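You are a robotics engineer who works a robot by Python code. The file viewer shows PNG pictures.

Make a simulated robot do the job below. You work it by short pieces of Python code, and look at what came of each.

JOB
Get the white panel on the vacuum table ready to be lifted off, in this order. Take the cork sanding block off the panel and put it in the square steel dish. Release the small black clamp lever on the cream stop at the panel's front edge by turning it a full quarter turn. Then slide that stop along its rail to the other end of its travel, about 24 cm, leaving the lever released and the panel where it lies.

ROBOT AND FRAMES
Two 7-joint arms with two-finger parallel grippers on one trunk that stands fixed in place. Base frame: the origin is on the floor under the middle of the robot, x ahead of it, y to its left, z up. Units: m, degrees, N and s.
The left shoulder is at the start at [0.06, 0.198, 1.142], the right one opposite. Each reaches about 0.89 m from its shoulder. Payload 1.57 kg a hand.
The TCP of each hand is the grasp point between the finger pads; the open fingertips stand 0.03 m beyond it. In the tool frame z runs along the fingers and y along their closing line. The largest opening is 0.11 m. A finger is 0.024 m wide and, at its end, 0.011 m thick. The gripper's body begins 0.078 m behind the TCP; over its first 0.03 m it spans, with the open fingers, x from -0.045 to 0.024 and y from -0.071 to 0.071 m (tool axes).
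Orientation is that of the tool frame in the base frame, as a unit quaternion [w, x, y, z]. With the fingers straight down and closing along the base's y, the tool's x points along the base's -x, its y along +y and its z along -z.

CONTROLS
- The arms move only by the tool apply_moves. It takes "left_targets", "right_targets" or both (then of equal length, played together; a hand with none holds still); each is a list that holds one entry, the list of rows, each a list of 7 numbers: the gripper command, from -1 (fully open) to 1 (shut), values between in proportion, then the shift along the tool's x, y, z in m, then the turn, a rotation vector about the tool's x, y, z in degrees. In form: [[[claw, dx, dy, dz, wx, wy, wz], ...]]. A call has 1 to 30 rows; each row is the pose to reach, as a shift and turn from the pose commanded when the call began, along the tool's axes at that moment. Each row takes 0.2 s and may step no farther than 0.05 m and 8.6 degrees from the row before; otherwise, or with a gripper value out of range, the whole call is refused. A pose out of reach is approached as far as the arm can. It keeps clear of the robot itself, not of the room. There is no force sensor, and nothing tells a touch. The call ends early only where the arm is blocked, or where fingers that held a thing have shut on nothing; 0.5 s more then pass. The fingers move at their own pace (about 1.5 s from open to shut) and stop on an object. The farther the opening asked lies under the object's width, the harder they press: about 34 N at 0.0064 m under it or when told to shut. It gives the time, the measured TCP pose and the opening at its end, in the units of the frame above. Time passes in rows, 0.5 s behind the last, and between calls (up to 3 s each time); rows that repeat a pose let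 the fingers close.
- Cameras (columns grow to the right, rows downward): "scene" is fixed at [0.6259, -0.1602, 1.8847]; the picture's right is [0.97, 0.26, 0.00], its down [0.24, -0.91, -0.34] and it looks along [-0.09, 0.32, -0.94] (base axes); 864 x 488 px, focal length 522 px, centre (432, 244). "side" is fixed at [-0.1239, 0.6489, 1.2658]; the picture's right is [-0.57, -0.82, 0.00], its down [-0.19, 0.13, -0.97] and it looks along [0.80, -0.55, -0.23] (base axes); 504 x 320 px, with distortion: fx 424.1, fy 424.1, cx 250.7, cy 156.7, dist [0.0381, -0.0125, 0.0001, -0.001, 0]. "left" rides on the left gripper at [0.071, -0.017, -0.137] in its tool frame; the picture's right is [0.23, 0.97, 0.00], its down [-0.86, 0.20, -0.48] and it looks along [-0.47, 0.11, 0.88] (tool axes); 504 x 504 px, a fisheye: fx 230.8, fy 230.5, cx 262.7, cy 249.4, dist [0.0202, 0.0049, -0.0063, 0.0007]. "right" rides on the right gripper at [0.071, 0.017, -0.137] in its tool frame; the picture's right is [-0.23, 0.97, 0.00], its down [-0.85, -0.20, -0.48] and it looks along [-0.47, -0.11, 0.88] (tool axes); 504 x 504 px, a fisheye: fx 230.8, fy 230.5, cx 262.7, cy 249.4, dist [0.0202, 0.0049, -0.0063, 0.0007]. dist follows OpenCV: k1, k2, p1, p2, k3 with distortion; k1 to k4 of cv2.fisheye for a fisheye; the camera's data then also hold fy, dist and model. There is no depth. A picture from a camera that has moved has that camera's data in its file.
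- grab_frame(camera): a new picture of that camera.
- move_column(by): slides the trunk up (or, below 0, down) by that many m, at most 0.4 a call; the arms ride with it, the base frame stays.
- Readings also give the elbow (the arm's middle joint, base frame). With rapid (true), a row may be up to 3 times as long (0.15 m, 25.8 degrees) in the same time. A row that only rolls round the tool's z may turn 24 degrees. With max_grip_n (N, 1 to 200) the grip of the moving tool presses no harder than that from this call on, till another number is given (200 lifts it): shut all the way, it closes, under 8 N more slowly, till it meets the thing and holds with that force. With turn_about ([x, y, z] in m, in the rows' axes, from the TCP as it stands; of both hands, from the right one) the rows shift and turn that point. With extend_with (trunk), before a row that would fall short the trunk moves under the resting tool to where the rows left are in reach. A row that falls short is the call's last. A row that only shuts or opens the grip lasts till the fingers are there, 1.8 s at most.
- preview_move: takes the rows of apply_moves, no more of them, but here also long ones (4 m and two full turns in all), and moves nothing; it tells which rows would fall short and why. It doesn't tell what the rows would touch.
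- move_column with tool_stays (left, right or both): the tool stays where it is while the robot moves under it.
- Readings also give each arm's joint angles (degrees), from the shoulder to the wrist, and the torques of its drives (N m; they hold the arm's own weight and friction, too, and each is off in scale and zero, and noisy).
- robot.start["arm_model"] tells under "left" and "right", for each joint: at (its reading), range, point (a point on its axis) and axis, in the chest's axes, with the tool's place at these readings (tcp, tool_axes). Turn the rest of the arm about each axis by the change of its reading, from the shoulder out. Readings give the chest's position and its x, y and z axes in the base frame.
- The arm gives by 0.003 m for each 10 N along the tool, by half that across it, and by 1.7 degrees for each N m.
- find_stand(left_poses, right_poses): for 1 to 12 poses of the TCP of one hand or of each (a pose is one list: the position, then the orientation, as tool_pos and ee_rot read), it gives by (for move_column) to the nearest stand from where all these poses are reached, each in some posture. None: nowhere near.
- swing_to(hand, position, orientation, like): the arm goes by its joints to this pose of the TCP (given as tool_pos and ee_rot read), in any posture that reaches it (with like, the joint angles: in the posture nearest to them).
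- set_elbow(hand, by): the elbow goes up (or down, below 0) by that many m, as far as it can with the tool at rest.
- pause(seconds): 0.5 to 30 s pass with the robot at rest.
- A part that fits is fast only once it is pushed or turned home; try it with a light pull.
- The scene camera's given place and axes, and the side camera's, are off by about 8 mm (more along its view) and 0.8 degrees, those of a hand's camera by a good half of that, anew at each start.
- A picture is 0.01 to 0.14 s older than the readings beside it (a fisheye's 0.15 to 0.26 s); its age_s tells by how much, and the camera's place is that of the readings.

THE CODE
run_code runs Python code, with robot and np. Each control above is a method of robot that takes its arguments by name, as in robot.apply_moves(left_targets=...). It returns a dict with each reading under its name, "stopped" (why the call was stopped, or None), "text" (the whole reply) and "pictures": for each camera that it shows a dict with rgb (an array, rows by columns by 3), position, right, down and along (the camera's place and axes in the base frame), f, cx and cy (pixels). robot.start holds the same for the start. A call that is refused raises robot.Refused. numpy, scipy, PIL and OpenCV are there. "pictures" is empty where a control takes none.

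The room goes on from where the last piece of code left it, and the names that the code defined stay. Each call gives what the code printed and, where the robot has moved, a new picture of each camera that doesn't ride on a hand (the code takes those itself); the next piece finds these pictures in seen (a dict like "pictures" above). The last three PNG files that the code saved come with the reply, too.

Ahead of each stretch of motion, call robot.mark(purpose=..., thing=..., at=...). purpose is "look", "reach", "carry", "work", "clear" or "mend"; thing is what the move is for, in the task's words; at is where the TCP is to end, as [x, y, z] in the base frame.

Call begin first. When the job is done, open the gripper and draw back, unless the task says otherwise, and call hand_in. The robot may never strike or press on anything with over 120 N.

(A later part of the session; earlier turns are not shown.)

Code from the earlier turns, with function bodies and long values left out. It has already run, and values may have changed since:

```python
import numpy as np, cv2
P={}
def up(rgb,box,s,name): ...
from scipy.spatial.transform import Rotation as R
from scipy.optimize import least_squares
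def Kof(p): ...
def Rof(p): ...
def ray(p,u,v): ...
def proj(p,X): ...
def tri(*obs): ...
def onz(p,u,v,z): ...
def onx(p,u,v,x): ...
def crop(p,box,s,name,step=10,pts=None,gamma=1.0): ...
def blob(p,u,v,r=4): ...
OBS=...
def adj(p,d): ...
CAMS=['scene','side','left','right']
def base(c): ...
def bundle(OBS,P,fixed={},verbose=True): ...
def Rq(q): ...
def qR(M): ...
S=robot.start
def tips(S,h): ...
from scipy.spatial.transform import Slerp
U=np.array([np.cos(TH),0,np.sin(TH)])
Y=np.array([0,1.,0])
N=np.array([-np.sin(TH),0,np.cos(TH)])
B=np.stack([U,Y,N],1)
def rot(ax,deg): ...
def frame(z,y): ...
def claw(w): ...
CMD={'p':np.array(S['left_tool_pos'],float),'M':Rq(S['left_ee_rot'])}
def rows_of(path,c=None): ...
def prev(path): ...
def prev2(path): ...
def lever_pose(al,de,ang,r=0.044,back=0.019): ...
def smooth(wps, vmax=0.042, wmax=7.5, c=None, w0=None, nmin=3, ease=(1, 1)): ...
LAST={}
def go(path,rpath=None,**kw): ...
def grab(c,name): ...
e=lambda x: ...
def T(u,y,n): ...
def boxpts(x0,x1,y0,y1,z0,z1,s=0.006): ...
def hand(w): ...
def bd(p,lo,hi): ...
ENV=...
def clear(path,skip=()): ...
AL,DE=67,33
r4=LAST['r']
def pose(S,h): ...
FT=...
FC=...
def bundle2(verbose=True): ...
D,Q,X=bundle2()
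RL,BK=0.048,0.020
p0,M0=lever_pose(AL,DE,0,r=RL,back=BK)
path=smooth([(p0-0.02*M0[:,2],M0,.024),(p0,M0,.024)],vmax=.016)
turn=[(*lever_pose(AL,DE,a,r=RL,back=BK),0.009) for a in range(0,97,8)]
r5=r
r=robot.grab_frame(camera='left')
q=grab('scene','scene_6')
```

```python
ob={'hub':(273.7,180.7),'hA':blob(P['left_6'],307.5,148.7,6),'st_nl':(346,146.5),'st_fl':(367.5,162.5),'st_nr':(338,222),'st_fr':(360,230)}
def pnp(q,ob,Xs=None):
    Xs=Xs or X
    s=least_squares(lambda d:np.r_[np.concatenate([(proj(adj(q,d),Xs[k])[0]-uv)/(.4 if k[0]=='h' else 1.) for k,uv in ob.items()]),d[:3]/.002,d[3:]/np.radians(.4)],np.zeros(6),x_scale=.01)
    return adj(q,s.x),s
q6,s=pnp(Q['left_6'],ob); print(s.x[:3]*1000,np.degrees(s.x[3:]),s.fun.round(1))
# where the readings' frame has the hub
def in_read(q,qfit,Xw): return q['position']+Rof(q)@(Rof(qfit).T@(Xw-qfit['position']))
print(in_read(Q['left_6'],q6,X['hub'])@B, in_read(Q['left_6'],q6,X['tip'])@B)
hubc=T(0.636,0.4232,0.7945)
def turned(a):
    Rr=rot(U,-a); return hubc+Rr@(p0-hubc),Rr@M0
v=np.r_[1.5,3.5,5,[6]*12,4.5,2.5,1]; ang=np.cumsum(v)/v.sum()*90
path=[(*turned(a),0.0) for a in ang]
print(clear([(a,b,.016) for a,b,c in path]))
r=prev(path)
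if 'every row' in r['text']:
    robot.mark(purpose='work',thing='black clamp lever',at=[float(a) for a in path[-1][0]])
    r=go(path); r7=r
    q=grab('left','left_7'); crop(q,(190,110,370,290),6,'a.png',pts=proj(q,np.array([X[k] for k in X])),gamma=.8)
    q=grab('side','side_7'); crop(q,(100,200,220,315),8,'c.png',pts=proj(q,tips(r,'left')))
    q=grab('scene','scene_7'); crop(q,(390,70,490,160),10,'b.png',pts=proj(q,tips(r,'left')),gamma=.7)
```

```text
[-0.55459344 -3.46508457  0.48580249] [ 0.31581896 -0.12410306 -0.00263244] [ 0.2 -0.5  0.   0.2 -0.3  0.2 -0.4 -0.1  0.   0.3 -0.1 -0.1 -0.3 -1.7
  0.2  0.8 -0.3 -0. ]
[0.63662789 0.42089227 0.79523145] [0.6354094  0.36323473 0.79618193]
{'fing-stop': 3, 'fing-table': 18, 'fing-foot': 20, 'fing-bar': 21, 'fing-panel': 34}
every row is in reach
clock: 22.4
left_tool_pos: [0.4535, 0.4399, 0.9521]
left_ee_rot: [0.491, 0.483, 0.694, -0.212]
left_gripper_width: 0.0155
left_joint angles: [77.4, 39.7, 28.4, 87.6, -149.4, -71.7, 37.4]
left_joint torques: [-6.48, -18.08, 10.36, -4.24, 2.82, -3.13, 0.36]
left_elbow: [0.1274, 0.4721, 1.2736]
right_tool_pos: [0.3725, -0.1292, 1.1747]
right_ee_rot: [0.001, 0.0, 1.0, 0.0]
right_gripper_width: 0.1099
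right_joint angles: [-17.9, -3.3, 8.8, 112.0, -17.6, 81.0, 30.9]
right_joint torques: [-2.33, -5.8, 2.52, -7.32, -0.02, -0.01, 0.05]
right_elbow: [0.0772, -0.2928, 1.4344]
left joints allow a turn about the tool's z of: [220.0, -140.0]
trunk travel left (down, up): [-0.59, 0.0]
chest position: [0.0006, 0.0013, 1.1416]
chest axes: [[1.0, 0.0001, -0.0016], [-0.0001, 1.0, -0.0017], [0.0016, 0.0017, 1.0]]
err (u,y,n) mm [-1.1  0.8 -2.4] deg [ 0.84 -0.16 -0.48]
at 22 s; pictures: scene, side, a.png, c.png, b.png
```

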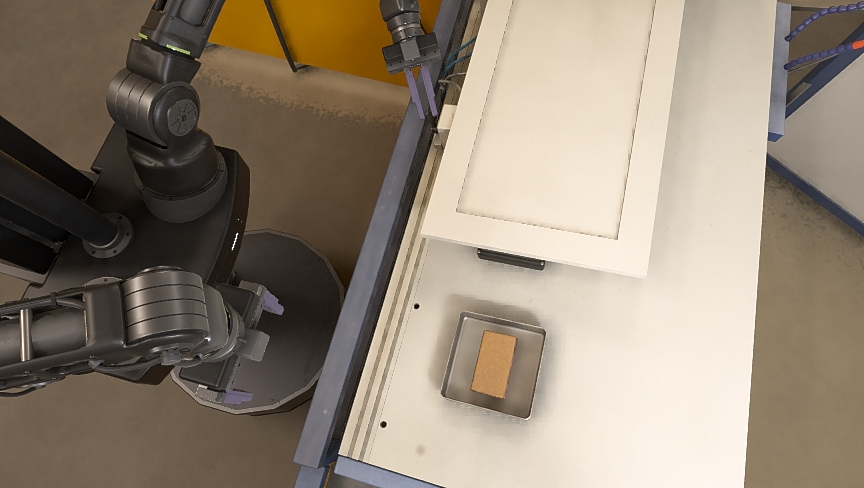

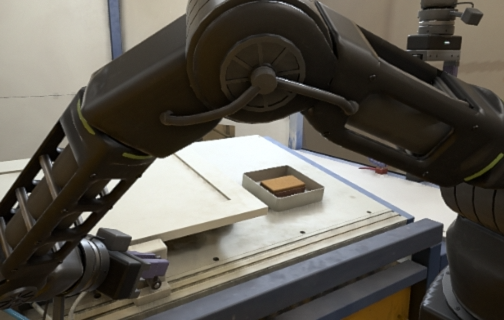

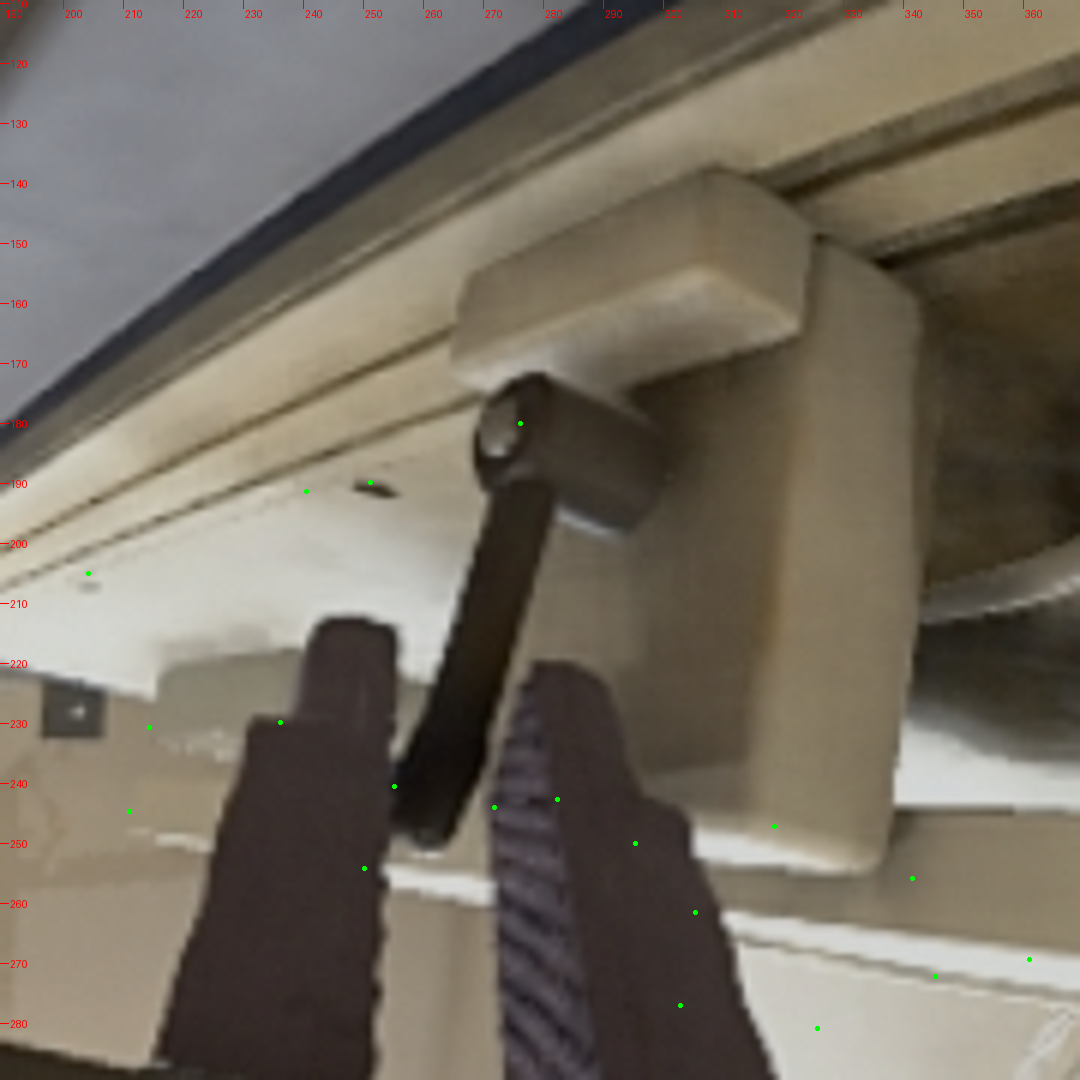

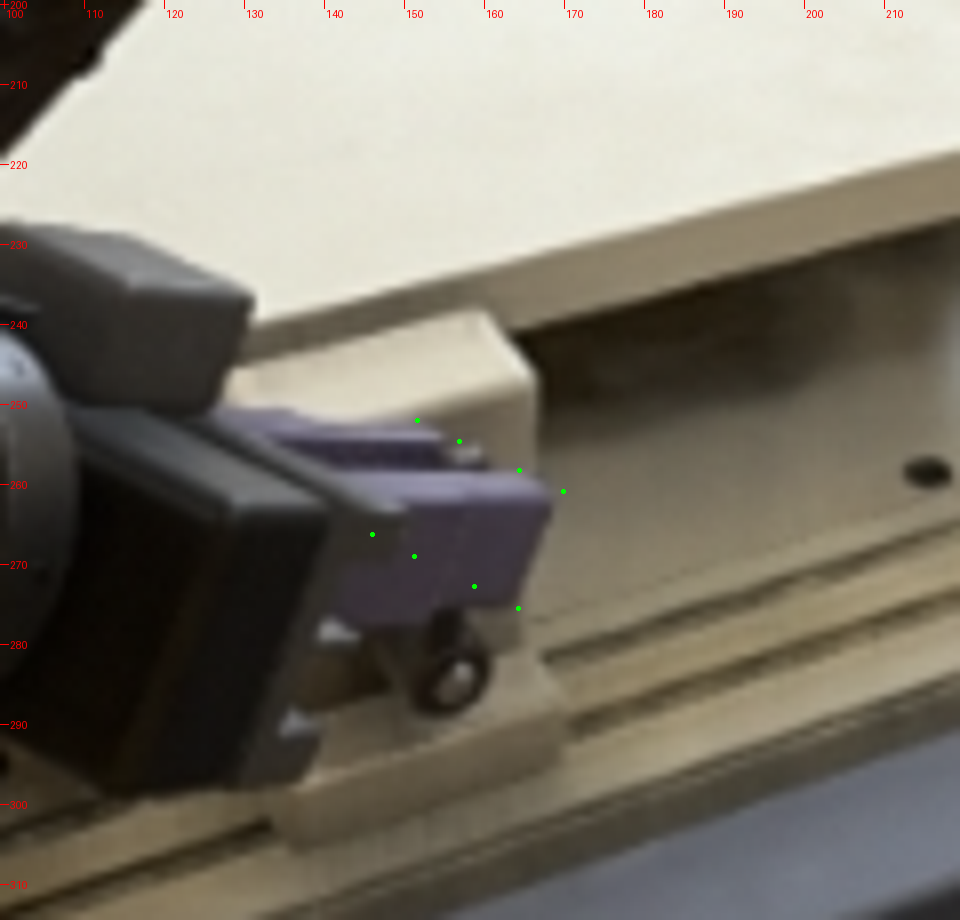

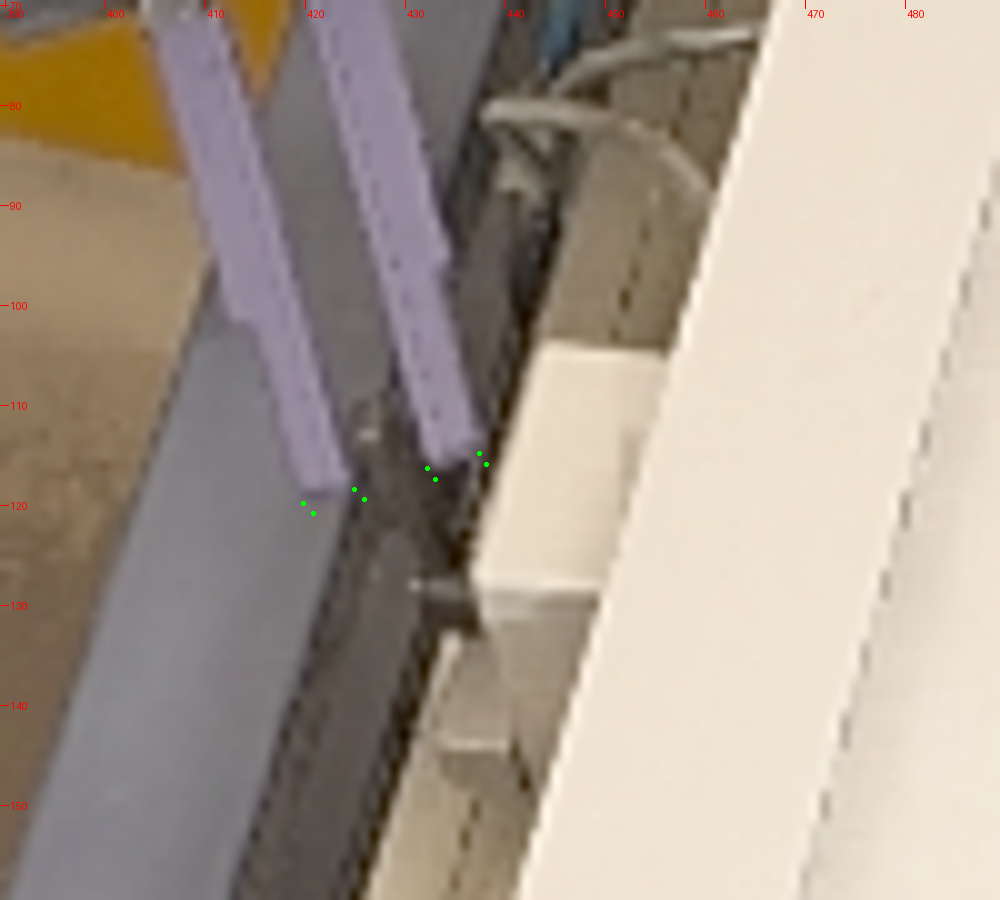

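```python
def onu(p,u,v,uu):
    o,d=ray(p,u,v); return (o+d*(uu-o@U)/(d@U))@B
h7=onu(Q['side_7'],156.7,284.5,0.6351); print('hub',h7, tri((Q['side_7'],156.7,284.5),(Q['left_7'],273,180.5))[0]@B)
t7=tri((Q['side_7'],157.5,256),(Q['scene_7'],426.5,111.7)); print('tip',t7[0]@B,t7[1], onu(Q['side_7'],157.5,256,0.6341))
q=grab('right','right_7'); crop(q,(450,160,504,230),14,'a.png',gamma=.8)
# lever model drawn for several angles
def lev(hy,a,L=.058): return np.array([T(.6405-.0064*t,hy-L*t*np.cos(np.radians(a)),.7942+L*t*np.sin(np.radians(a))) for t in(0.3,.6,1)])
for a in (75,80,85,90,95):
    print(a,[proj(Q[c],lev(h7[1],a))[-1].round(1).tolist() for c in('side_7','scene_7','left_7','right_7')])
crop(Q['side_7'],(135,240,180,300),16,'b.png',gamma=.7,step=5)
crop(Q['scene_7'],(410,95,455,140),20,'c.png',gamma=.6,step=5)
```

```text
hub [0.6351     0.41910441 0.79487188] [0.63688306 0.4182     0.79284376]
tip [0.63569067 0.4193     0.85012367] [0.0001, 0.0001] [0.6341     0.4199364  0.85126662]
75 [[166.9, 253.9], [423.8, 117.9], [247.6, 248.0], [500.3, 192.5]]
80 [[164.0, 254.1], [424.3, 115.5], [250.3, 249.6], [501.8, 192.4]]
85 [[161.0, 254.6], [424.9, 113.3], [253.4, 250.8], [503.1, 192.2]]
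90 [[158.0, 255.4], [425.5, 111.2], [256.7, 251.5], [504.2, 192.0]]
95 [[154.9, 256.4], [426.2, 109.2], [260.3, 251.7], [505.2, 191.9]]
at 22 s; pictures: a.png, b.png, c.png
```

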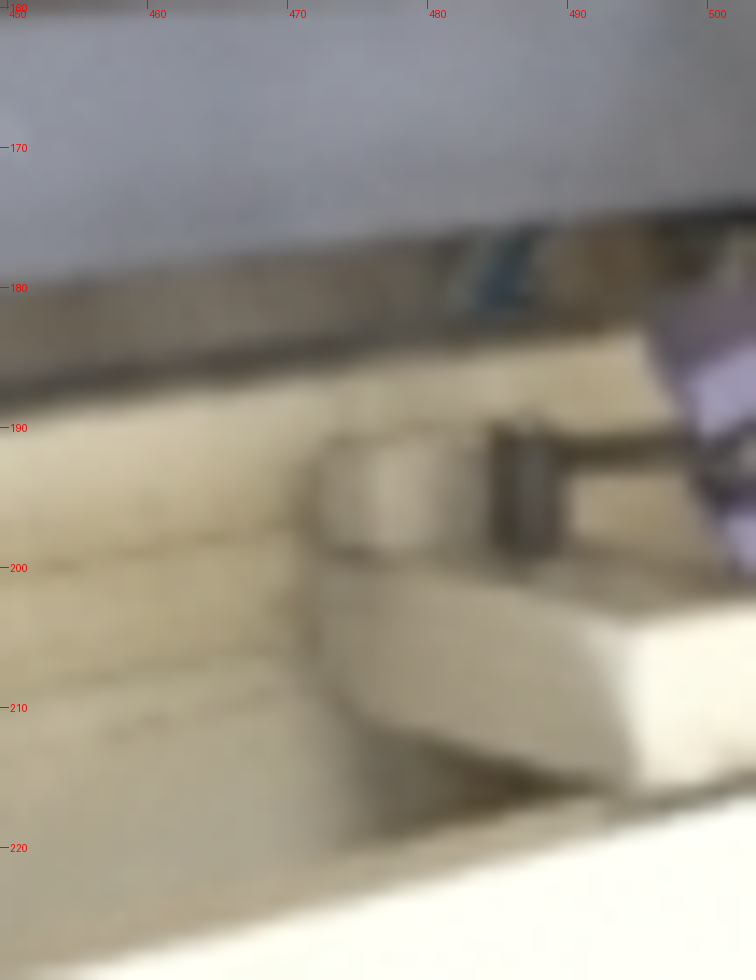

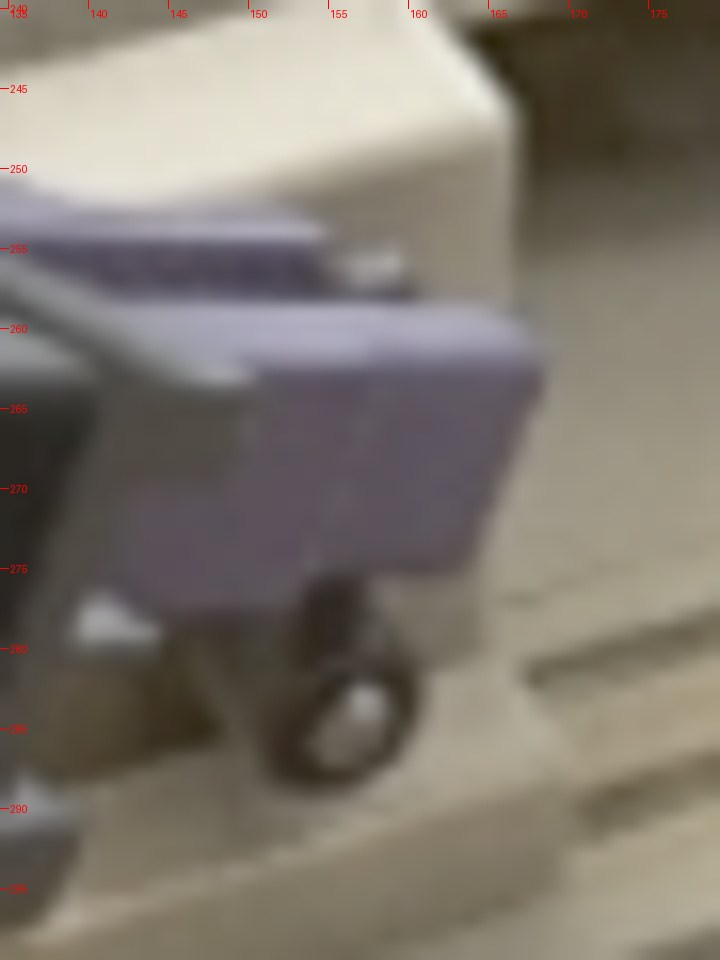

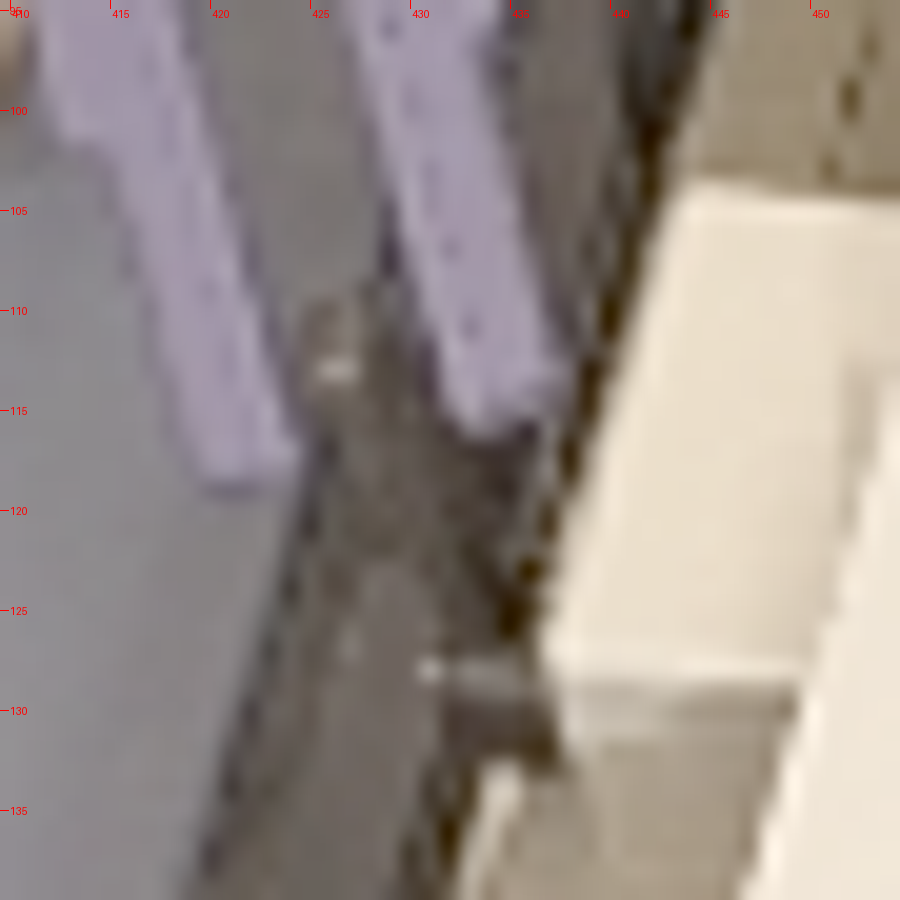

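```python
hub2=T(0.636,0.420,0.7945)
Rr=rot(U,-2.0); p1=hub2+Rr@(CMD['p']-hub2); M1=Rr@CMD['M']
pathA=[(p1,M1,0.0)]
Ms=rot(Y,-12)@frame(-N,Y); print(Ms.T@B)
ys=0.4205
ps=T(0.670,ys,0.842)
pspre=ps-0.052*Ms[:,2]
c1={'p':p1,'M':M1,'w':.022}
sl=Slerp([0,1],R.from_matrix([M1,Ms]))
pa=p1-0.018*M1[:,2]+0.018*N
pathB=[(p1,M1,.022)]+smooth([(pa,M1,.022)],c=c1,vmax=.02,ease=(1,1))
c2={'p':pa,'M':M1,'w':.022}
pathC=smooth([(T(.630,.447,.900),sl(.4).as_matrix(),.05),(pspre,Ms,.082)],c=c2)
ENV['lever']=([.629,.413,.79],[.645,.426,.854])
print(pa@B,len(pathB),len(pathC),clear(pathB,skip=['lever']),clear(pathC),clear([(ps,Ms,.082)]))
r=prev(pathA+pathB+pathC+[(ps,Ms,.08),(ps-.12*Y,Ms,.08),(ps-.25*Y,Ms,.08)])
if 'every row' in r['text']:
    robot.mark(purpose='work',thing='black clamp lever',at=[float(a) for a in p1])
    r=go(pathA)
    robot.mark(purpose='clear',thing='black clamp lever',at=[float(a) for a in pa])
    r=go(pathB)
    q=grab('left','left_8'); crop(q,(190,110,370,290),6,'a.png',gamma=.8)
    q=grab('side','side_8'); crop(q,(100,200,220,315),8,'c.png',pts=proj(q,tips(r,'left')))
```

```text
[[-0.9781476   0.         -0.20791169]
 [ 0.          1.          0.        ]
 [ 0.20791169  0.         -0.9781476 ]]
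[0.62095222 0.45528265 0.87625852] 5 13 {'fing-stop': 1, 'fing-panel': 31, 'cam-hose': 39} {'fing-lever': 10, 'fing-stop': 15, 'fing-panel': 23} {'fing-stop': 5, 'fing-panel': 8, 'fing-lever': 35, 'fing-hose': 38, 'fing-foot': 38}
every row is in reach
clock: 22.8
left_tool_pos: [0.4537, 0.4417, 0.9509]
left_ee_rot: [0.497, 0.476, 0.69, -0.225]
left_gripper_width: 0.0161
left_joint angles: [77.1, 41.3, 28.1, 85.7, -149.3, -73.7, 38.3]
left_joint torques: [-4.93, -19.02, 10.63, -4.74, 3.15, -2.65, 0.32]
left_elbow: [0.1262, 0.4747, 1.2639]
right_tool_pos: [0.3726, -0.1294, 1.1747]
right_ee_rot: [0.001, 0.0, 1.0, 0.0]
right_gripper_width: 0.1099
right_joint angles: [-17.9, -3.3, 8.8, 111.9, -17.6, 81.0, 30.9]
right_joint torques: [-2.45, -6.02, 2.8, -7.09, 0.03, -0.02, 0.09]
right_elbow: [0.0772, -0.2928, 1.4344]
left joints allow a turn about the tool's z of: [220.0, -140.0]
trunk travel left (down, up): [-0.59, 0.0]
chest position: [0.0005, 0.0011, 1.1415]
chest axes: [[1.0, 0.0, -0.0015], [0.0, 1.0, -0.0016], [0.0015, 0.0016, 1.0]]
err (u,y,n) mm [-1.2  0.6 -2.9] deg [ 0.97  0.01 -0.37]
clock: 25.3
left_tool_pos: [0.4415, 0.4553, 0.9804]
left_ee_rot: [0.501, 0.469, 0.69, -0.23]
left_gripper_width: 0.0217
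left_joint angles: [78.4, 38.4, 27.7, 84.9, -148.1, -78.0, 39.7]
left_joint torques: [-4.23, -14.23, 5.33, -3.93, 0.76, -0.97, 0.05]
left_elbow: [0.1216, 0.4725, 1.2766]
right_tool_pos: [0.3723, -0.1294, 1.1747]
right_ee_rot: [0.001, 0.0, 1.0, 0.0]
right_gripper_width: 0.1099
right_joint angles: [-17.9, -3.1, 8.9, 111.8, -17.6, 80.9, 31.0]
right_joint torques: [-2.54, -6.28, 2.67, -6.78, 0.0, -0.02, 0.05]
right_elbow: [0.0769, -0.2973, 1.4384]
left joints allow a turn about the tool's z of: [220.0, -130.0]
trunk travel left (down, up): [-0.59, 0.0]
chest position: [0.0005, 0.0014, 1.1426]
chest axes: [[1.0, 0.0, -0.0009], [0.0, 1.0, -0.001], [0.0009, 0.001, 1.0]]
err (u,y,n) mm [-0.5  0.   1.9] deg [0.04 0.15 0.19]
at 25 s; pictures: scene, side, a.png, c.png
```

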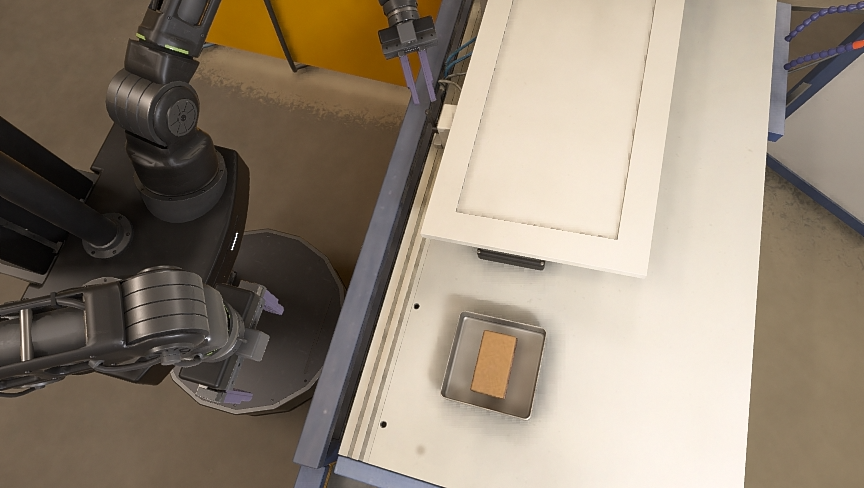

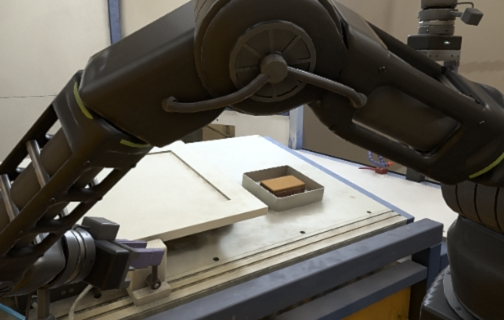

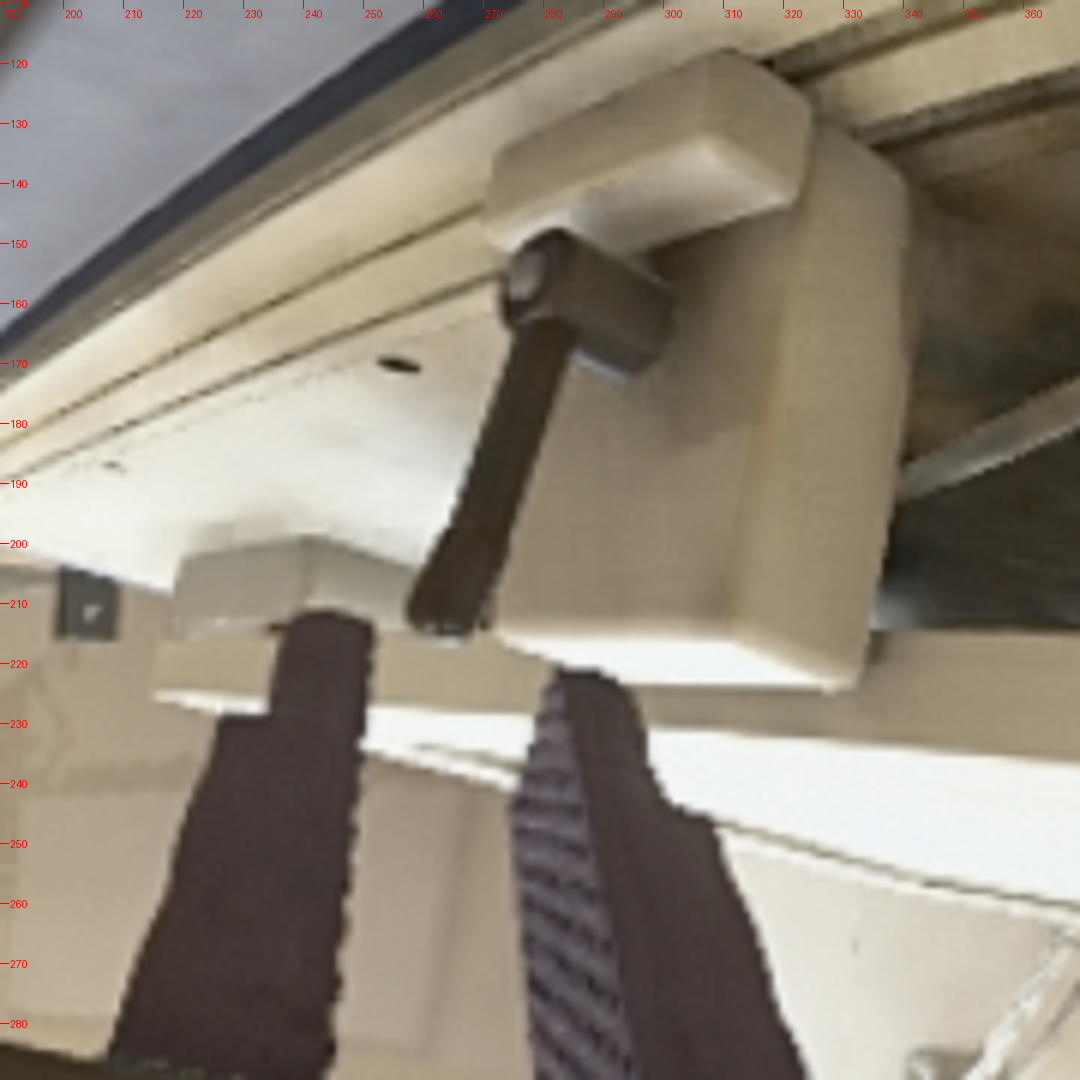

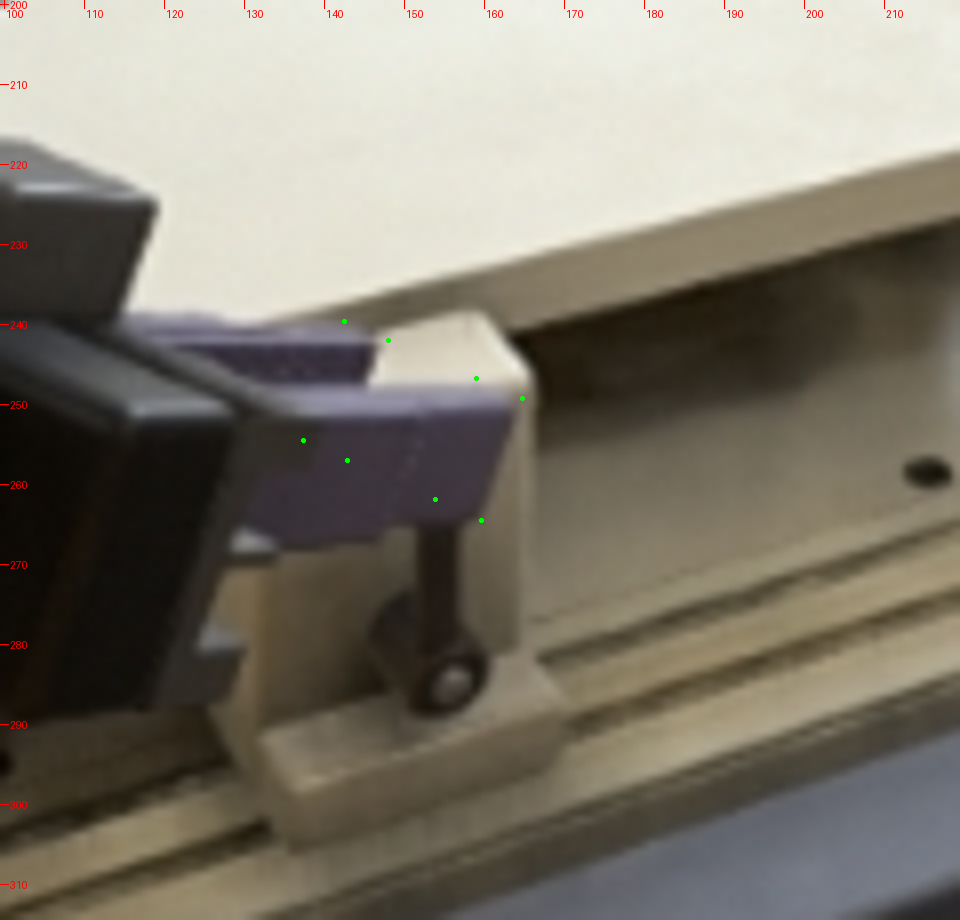

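```python
robot.mark(purpose='reach',thing='cream stop',at=[float(a) for a in ps])
r=go(pathC); r9=r
q=grab('side','side_9')
h9=onu(q,156.1,284.7,0.6351); print(h9)
dy=h9[1]-X['hub'][1]
SP=np.array([X[k]+dy*Y for k in('st_nl','st_nr','st_fl','st_fr','hub')])
crop(q,(100,200,220,315),8,'c.png',pts=np.r_[proj(q,SP),proj(q,lev(h9[1],90))])
q=grab('left','left_9'); crop(q,(170,140,370,320),6,'a.png',gamma=.8,pts=np.r_[proj(q,SP),proj(q,lev(h9[1],90))])
```

```text
clock: 31.4
left_tool_pos: [0.4753, 0.4199, 1.0031]
left_ee_rot: [0.199, -0.001, 0.98, 0.0]
left_gripper_width: 0.0821
left_joint angles: [-44.4, 33.0, -89.6, 117.1, -126.9, -40.0, 104.7]
left_joint torques: [-4.57, -3.43, -3.32, -5.73, 0.33, 0.03, 0.0]
left_elbow: [0.2055, 0.1998, 1.4178]
right_tool_pos: [0.3723, -0.1305, 1.1732]
right_ee_rot: [0.001, 0.0, 1.0, 0.001]
right_gripper_width: 0.1099
right_joint angles: [-17.9, -3.1, 8.9, 111.8, -17.6, 81.0, 31.0]
right_joint torques: [-2.39, -6.07, 2.56, -6.95, 0.02, -0.02, 0.05]
right_elbow: [0.0769, -0.2973, 1.4384]
left joints allow a turn about the tool's z of: [300.0, -80.0]
trunk travel left (down, up): [-0.59, 0.0]
chest position: [0.0015, 0.0003, 1.1414]
chest axes: [[1.0, 0.0, -0.0012], [0.0, 1.0, -0.0003], [0.0012, 0.0003, 1.0]]
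err (u,y,n) mm [-1.2 -0.6  1.1] deg [-0.    0.04  0.11]
[0.6351     0.42012831 0.79486048]
at 31 s; pictures: scene, side, c.png, a.png
```

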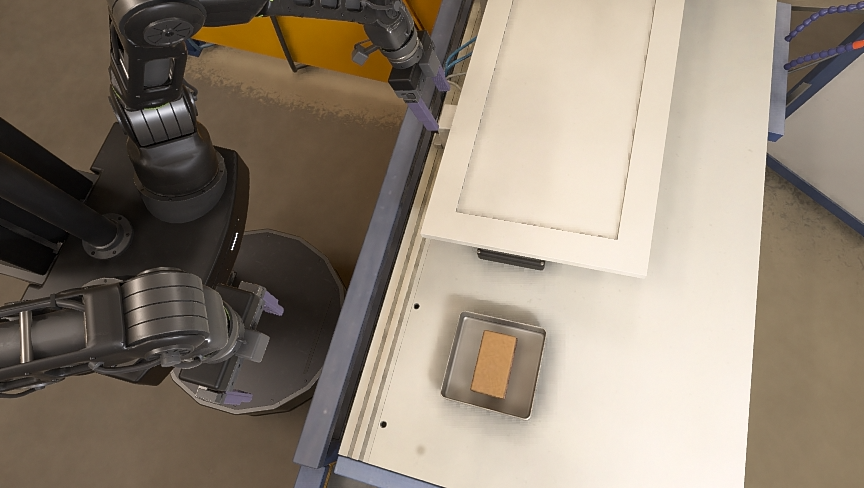

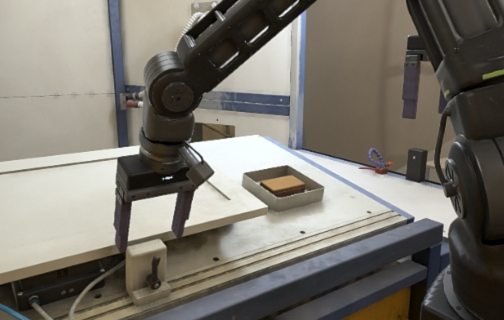

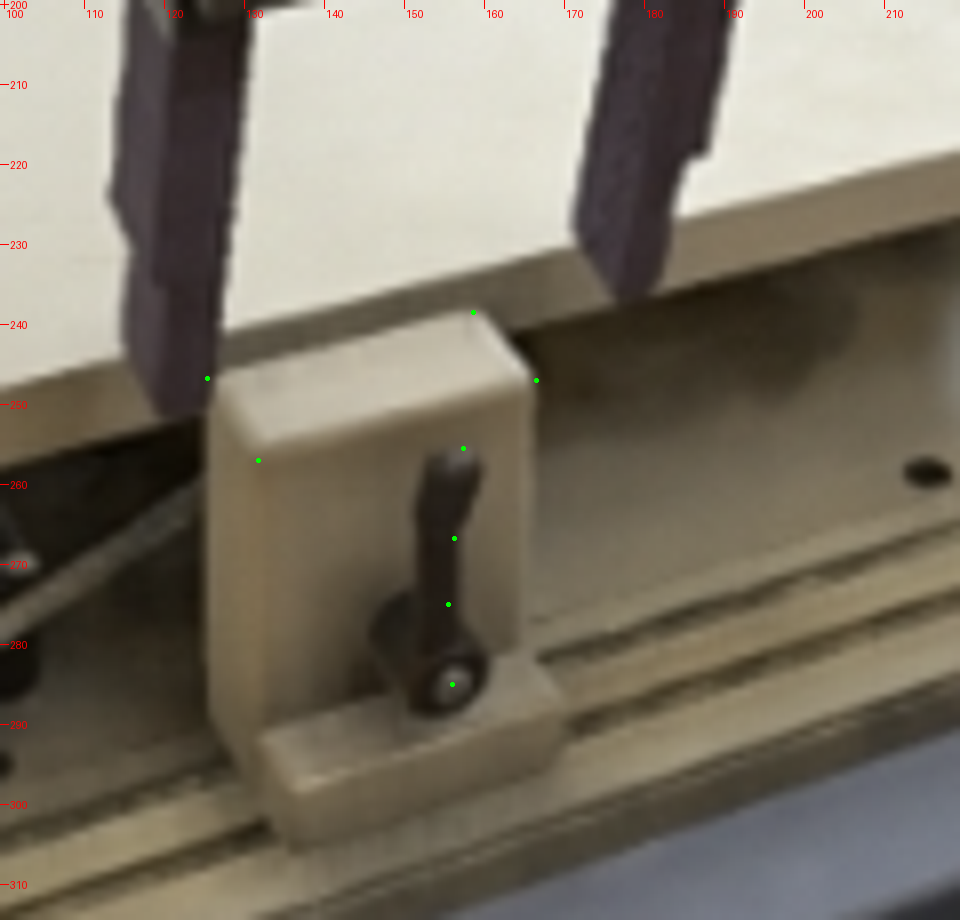

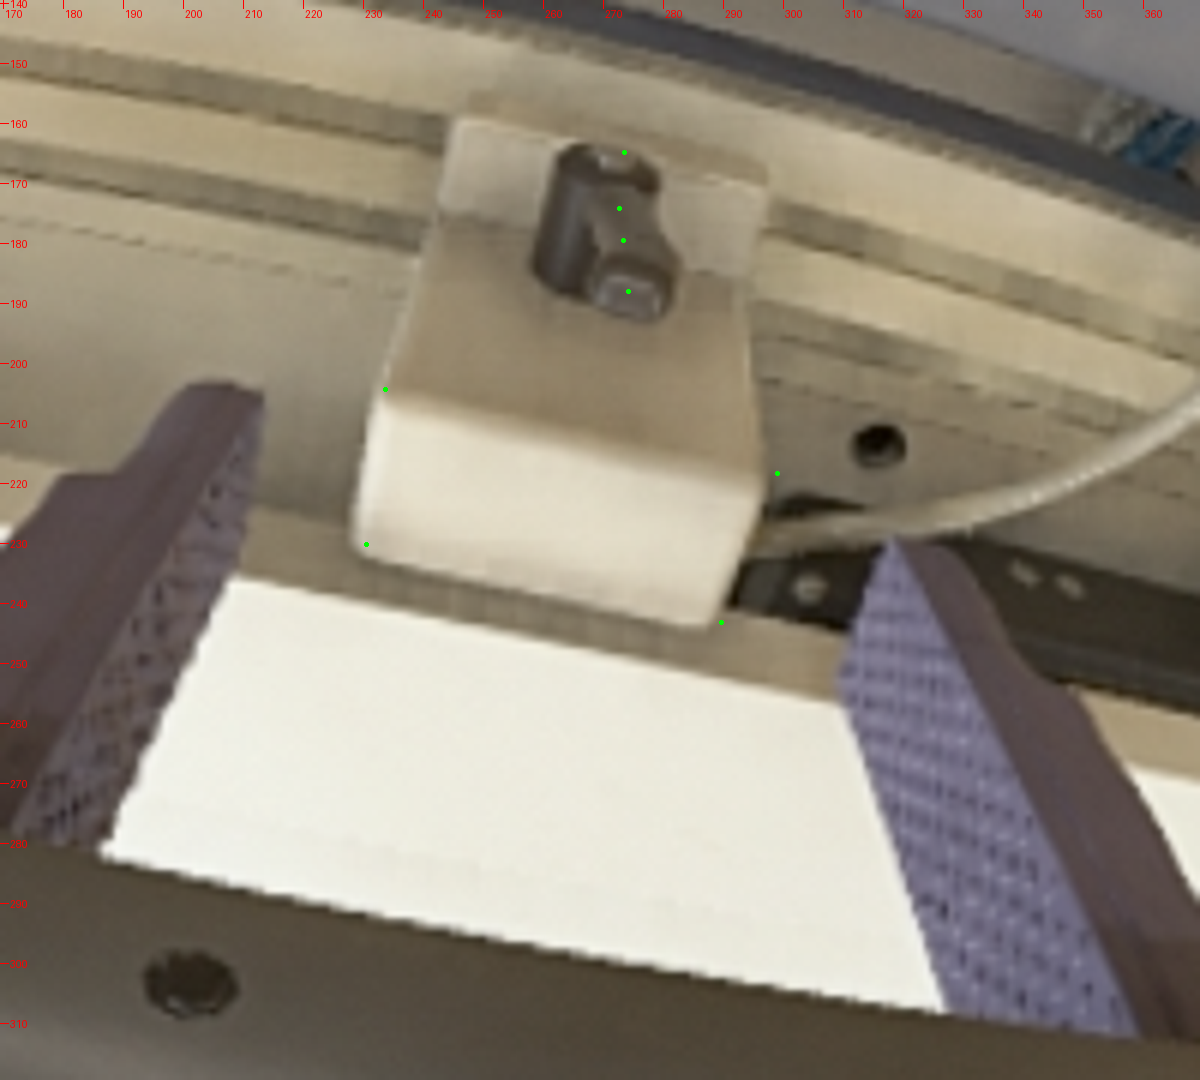

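```python
ys=0.4197
ps=T(0.670,ys,0.841)
path=smooth([(ps,Ms,.078)],vmax=.022)
r=prev(path+[(ps-d*Y,Ms,.06) for d in np.arange(.02,.261,.02)])
if 'every row' in r['text']:
    robot.mark(purpose='reach',thing='cream stop',at=[float(a) for a in ps])
    r=go(path+[(ps,Ms,0.0)],max_grip_n=30); r10=r
    q=grab('side','side_10'); crop(q,(100,200,220,315),8,'c.png',pts=np.r_[proj(q,SP),proj(q,lev(h9[1],90))])
    q=grab('left','left_10'); crop(q,(170,140,370,320),6,'a.png',gamma=.8,pts=np.r_[proj(q,SP),proj(q,lev(h9[1],90))])
    q=grab('scene','scene_10'); crop(q,(390,70,490,160),10,'b.png',pts=proj(q,tips(r,'left')),gamma=.7)
```

```text
every row is in reach
clock: 34.1
left_tool_pos: [0.4968, 0.4189, 0.9548]
left_ee_rot: [0.198, -0.001, 0.98, 0.001]
left_gripper_width: 0.0599
left_joint angles: [-31.8, 36.2, -75.9, 114.8, -119.4, -35.6, 99.6]
left_joint torques: [-6.49, -5.7, -4.37, -5.17, 0.15, -0.26, 0.26]
left_elbow: [0.2397, 0.2146, 1.3932]
right_tool_pos: [0.3721, -0.1304, 1.1733]
right_ee_rot: [0.001, 0.0, 1.0, 0.001]
right_gripper_width: 0.1099
right_joint angles: [-17.9, -3.2, 8.9, 111.9, -17.6, 81.0, 31.0]
right_joint torques: [-2.33, -6.25, 2.75, -6.9, 0.0, -0.02, 0.04]
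right_elbow: [0.0769, -0.2973, 1.4384]
left joints allow a turn about the tool's z of: [300.0, -80.0]
trunk travel left (down, up): [-0.59, 0.0]
chest position: [0.0017, 0.0003, 1.1414]
chest axes: [[1.0, 0.0, -0.0013], [0.0, 1.0, -0.0003], [0.0013, 0.0003, 1.0]]
err (u,y,n) mm [-0.1 -0.8  1.5] deg [0.11 0.16 0.12]
at 34 s; pictures: scene, side, c.png, a.png, b.png
```

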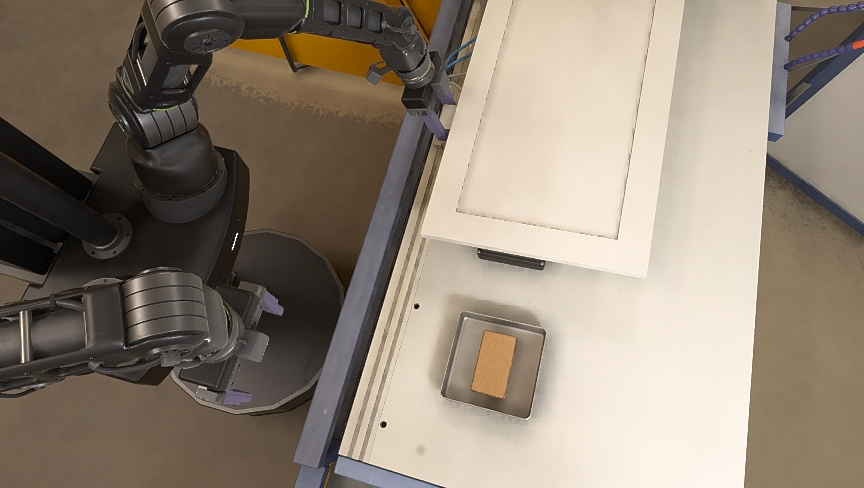

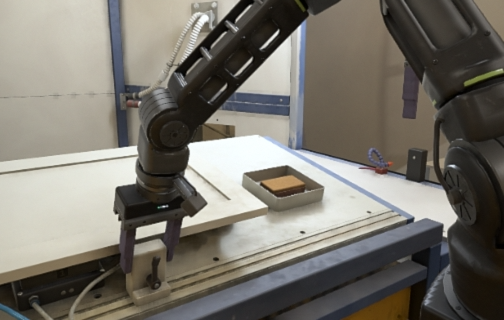

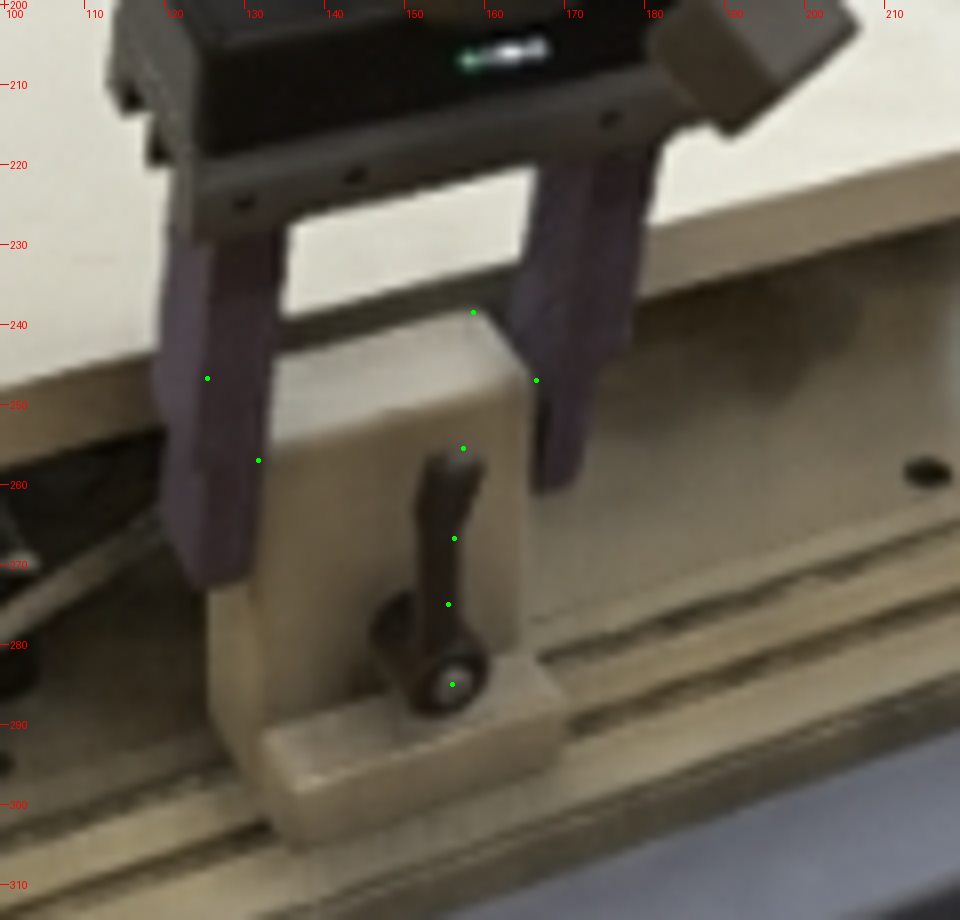

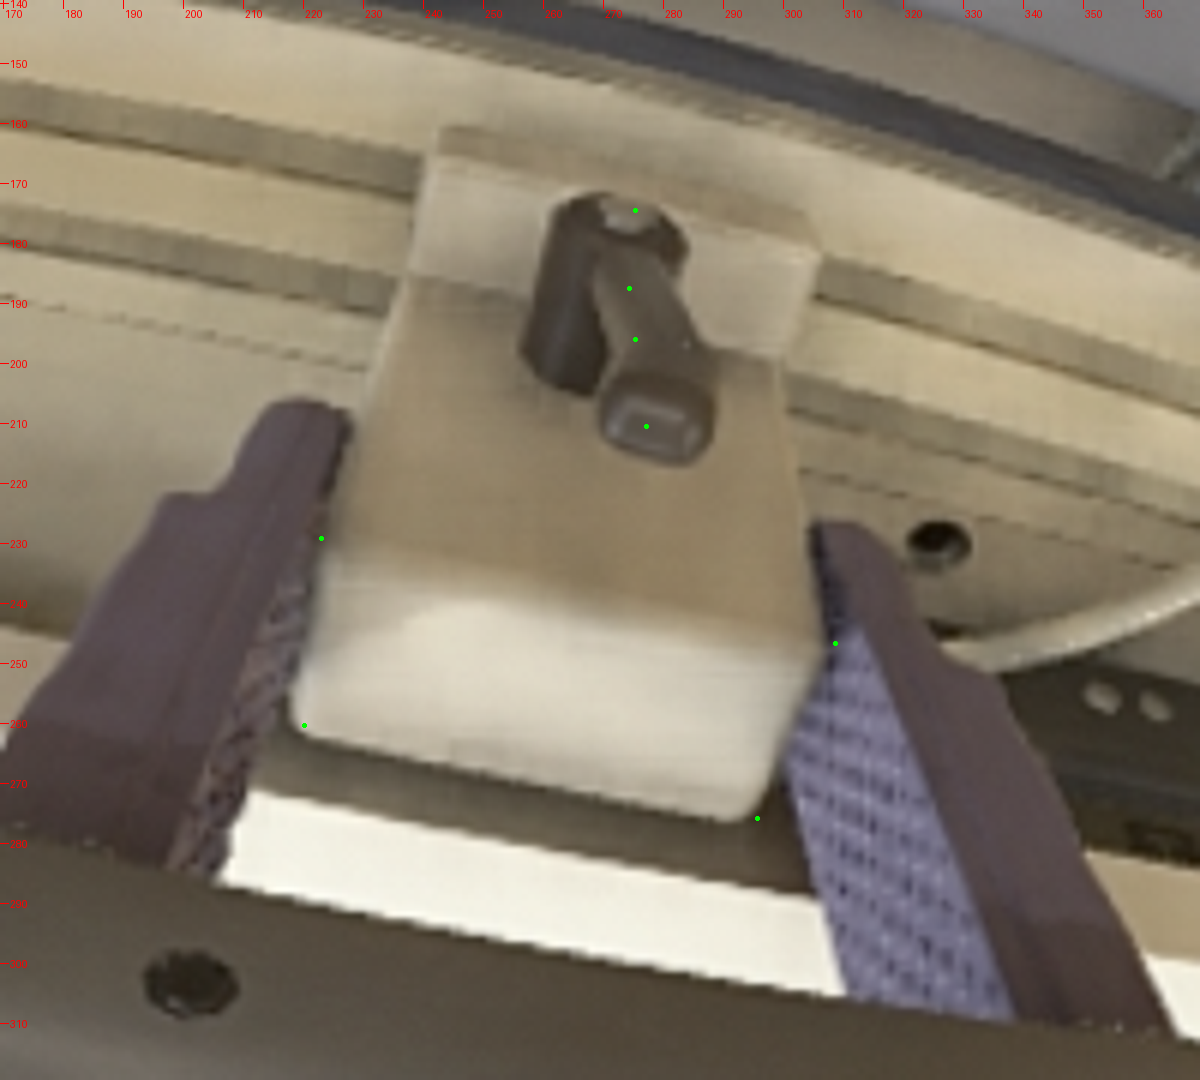

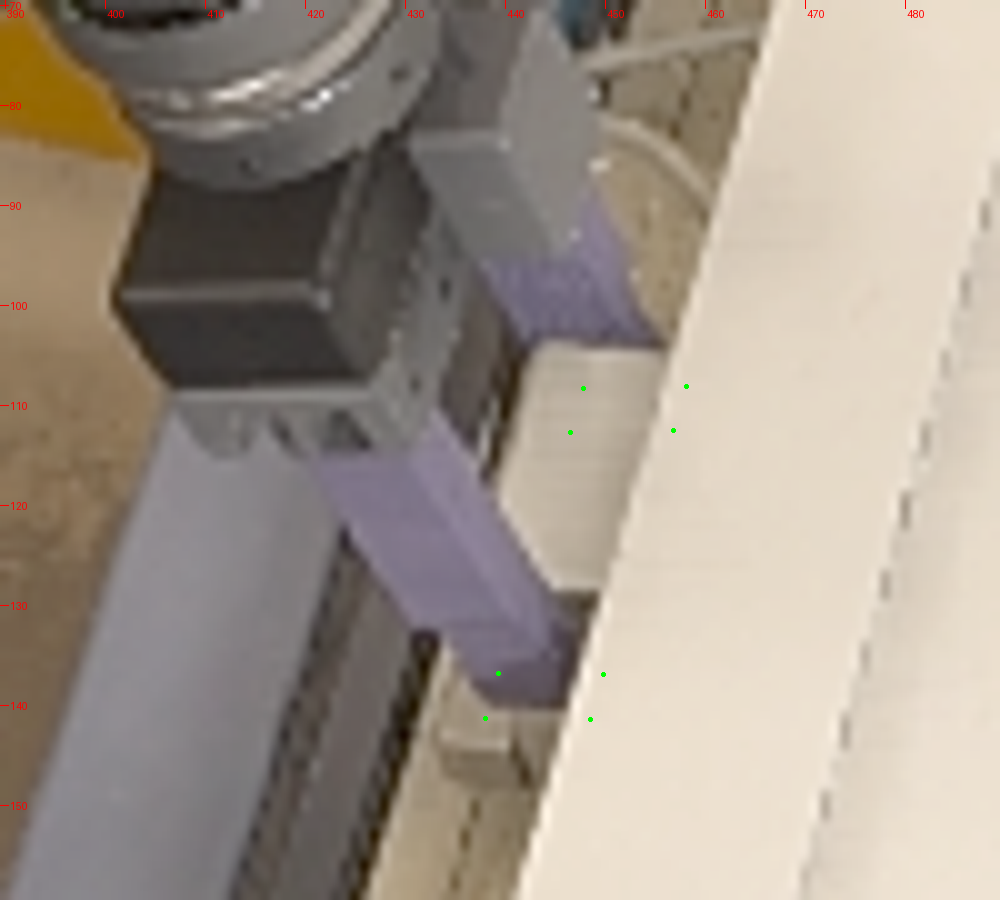

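```python
v=np.r_[4,10,16,[20]*8,17,12,8,5,3]; dd=np.cumsum(v)/v.sum()*0.235
RD=-Y+0.002*U-0.003*N
path=[(ps+d*RD,Ms,0.0) for d in dd]
r=prev(path)
if 'every row' in r['text']:
    robot.mark(purpose='work',thing='cream stop',at=[float(a) for a in path[-1][0]])
    r=go(path); r11=r
    SP2=SP-0.235*Y
    q=grab('side','side_11'); crop(q,(205,165,325,280),8,'c.png',pts=np.r_[proj(q,SP2),proj(q,lev(h9[1]-.235,90))])
    q=grab('left','left_11'); crop(q,(170,140,370,320),6,'a.png',gamma=.8,pts=np.r_[proj(q,SP2),proj(q,lev(h9[1]-.235,90))])
    q=grab('scene','scene_11'); crop(q,(370,180,470,270),10,'b.png',pts=proj(q,SP2),gamma=.7)
```

```text
every row is in reach
clock: 37.6
left_tool_pos: [0.4975, 0.1847, 0.9544]
left_ee_rot: [0.199, -0.001, 0.98, 0.001]
left_gripper_width: 0.0599
left_joint angles: [-69.4, 47.5, -76.3, 128.9, -113.9, -25.9, 126.5]
left_joint torques: [-5.32, -5.76, -2.43, -3.18, 0.31, -0.17, -0.04]
left_elbow: [0.1783, 0.0713, 1.4025]
right_tool_pos: [0.3721, -0.1301, 1.1751]
right_ee_rot: [0.001, 0.0, 1.0, 0.001]
right_gripper_width: 0.1099
right_joint angles: [-17.9, -3.1, 8.8, 111.9, -17.6, 80.9, 31.0]
right_joint torques: [-2.48, -6.58, 2.77, -6.77, 0.03, -0.02, 0.03]
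right_elbow: [0.0769, -0.2973, 1.4384]
left joints allow a turn about the tool's z of: [340.0, -50.0]
trunk travel left (down, up): [-0.59, 0.0]
chest position: [0.0012, 0.001, 1.143]
chest axes: [[1.0, 0.0, -0.0008], [0.0, 1.0, 0.0003], [0.0008, -0.0003, 1.0]]
err (u,y,n) mm [-0.  -0.   1.6] deg [0.11 0.04 0.12]
at 38 s; pictures: scene, side, c.png, a.png, b.png
```

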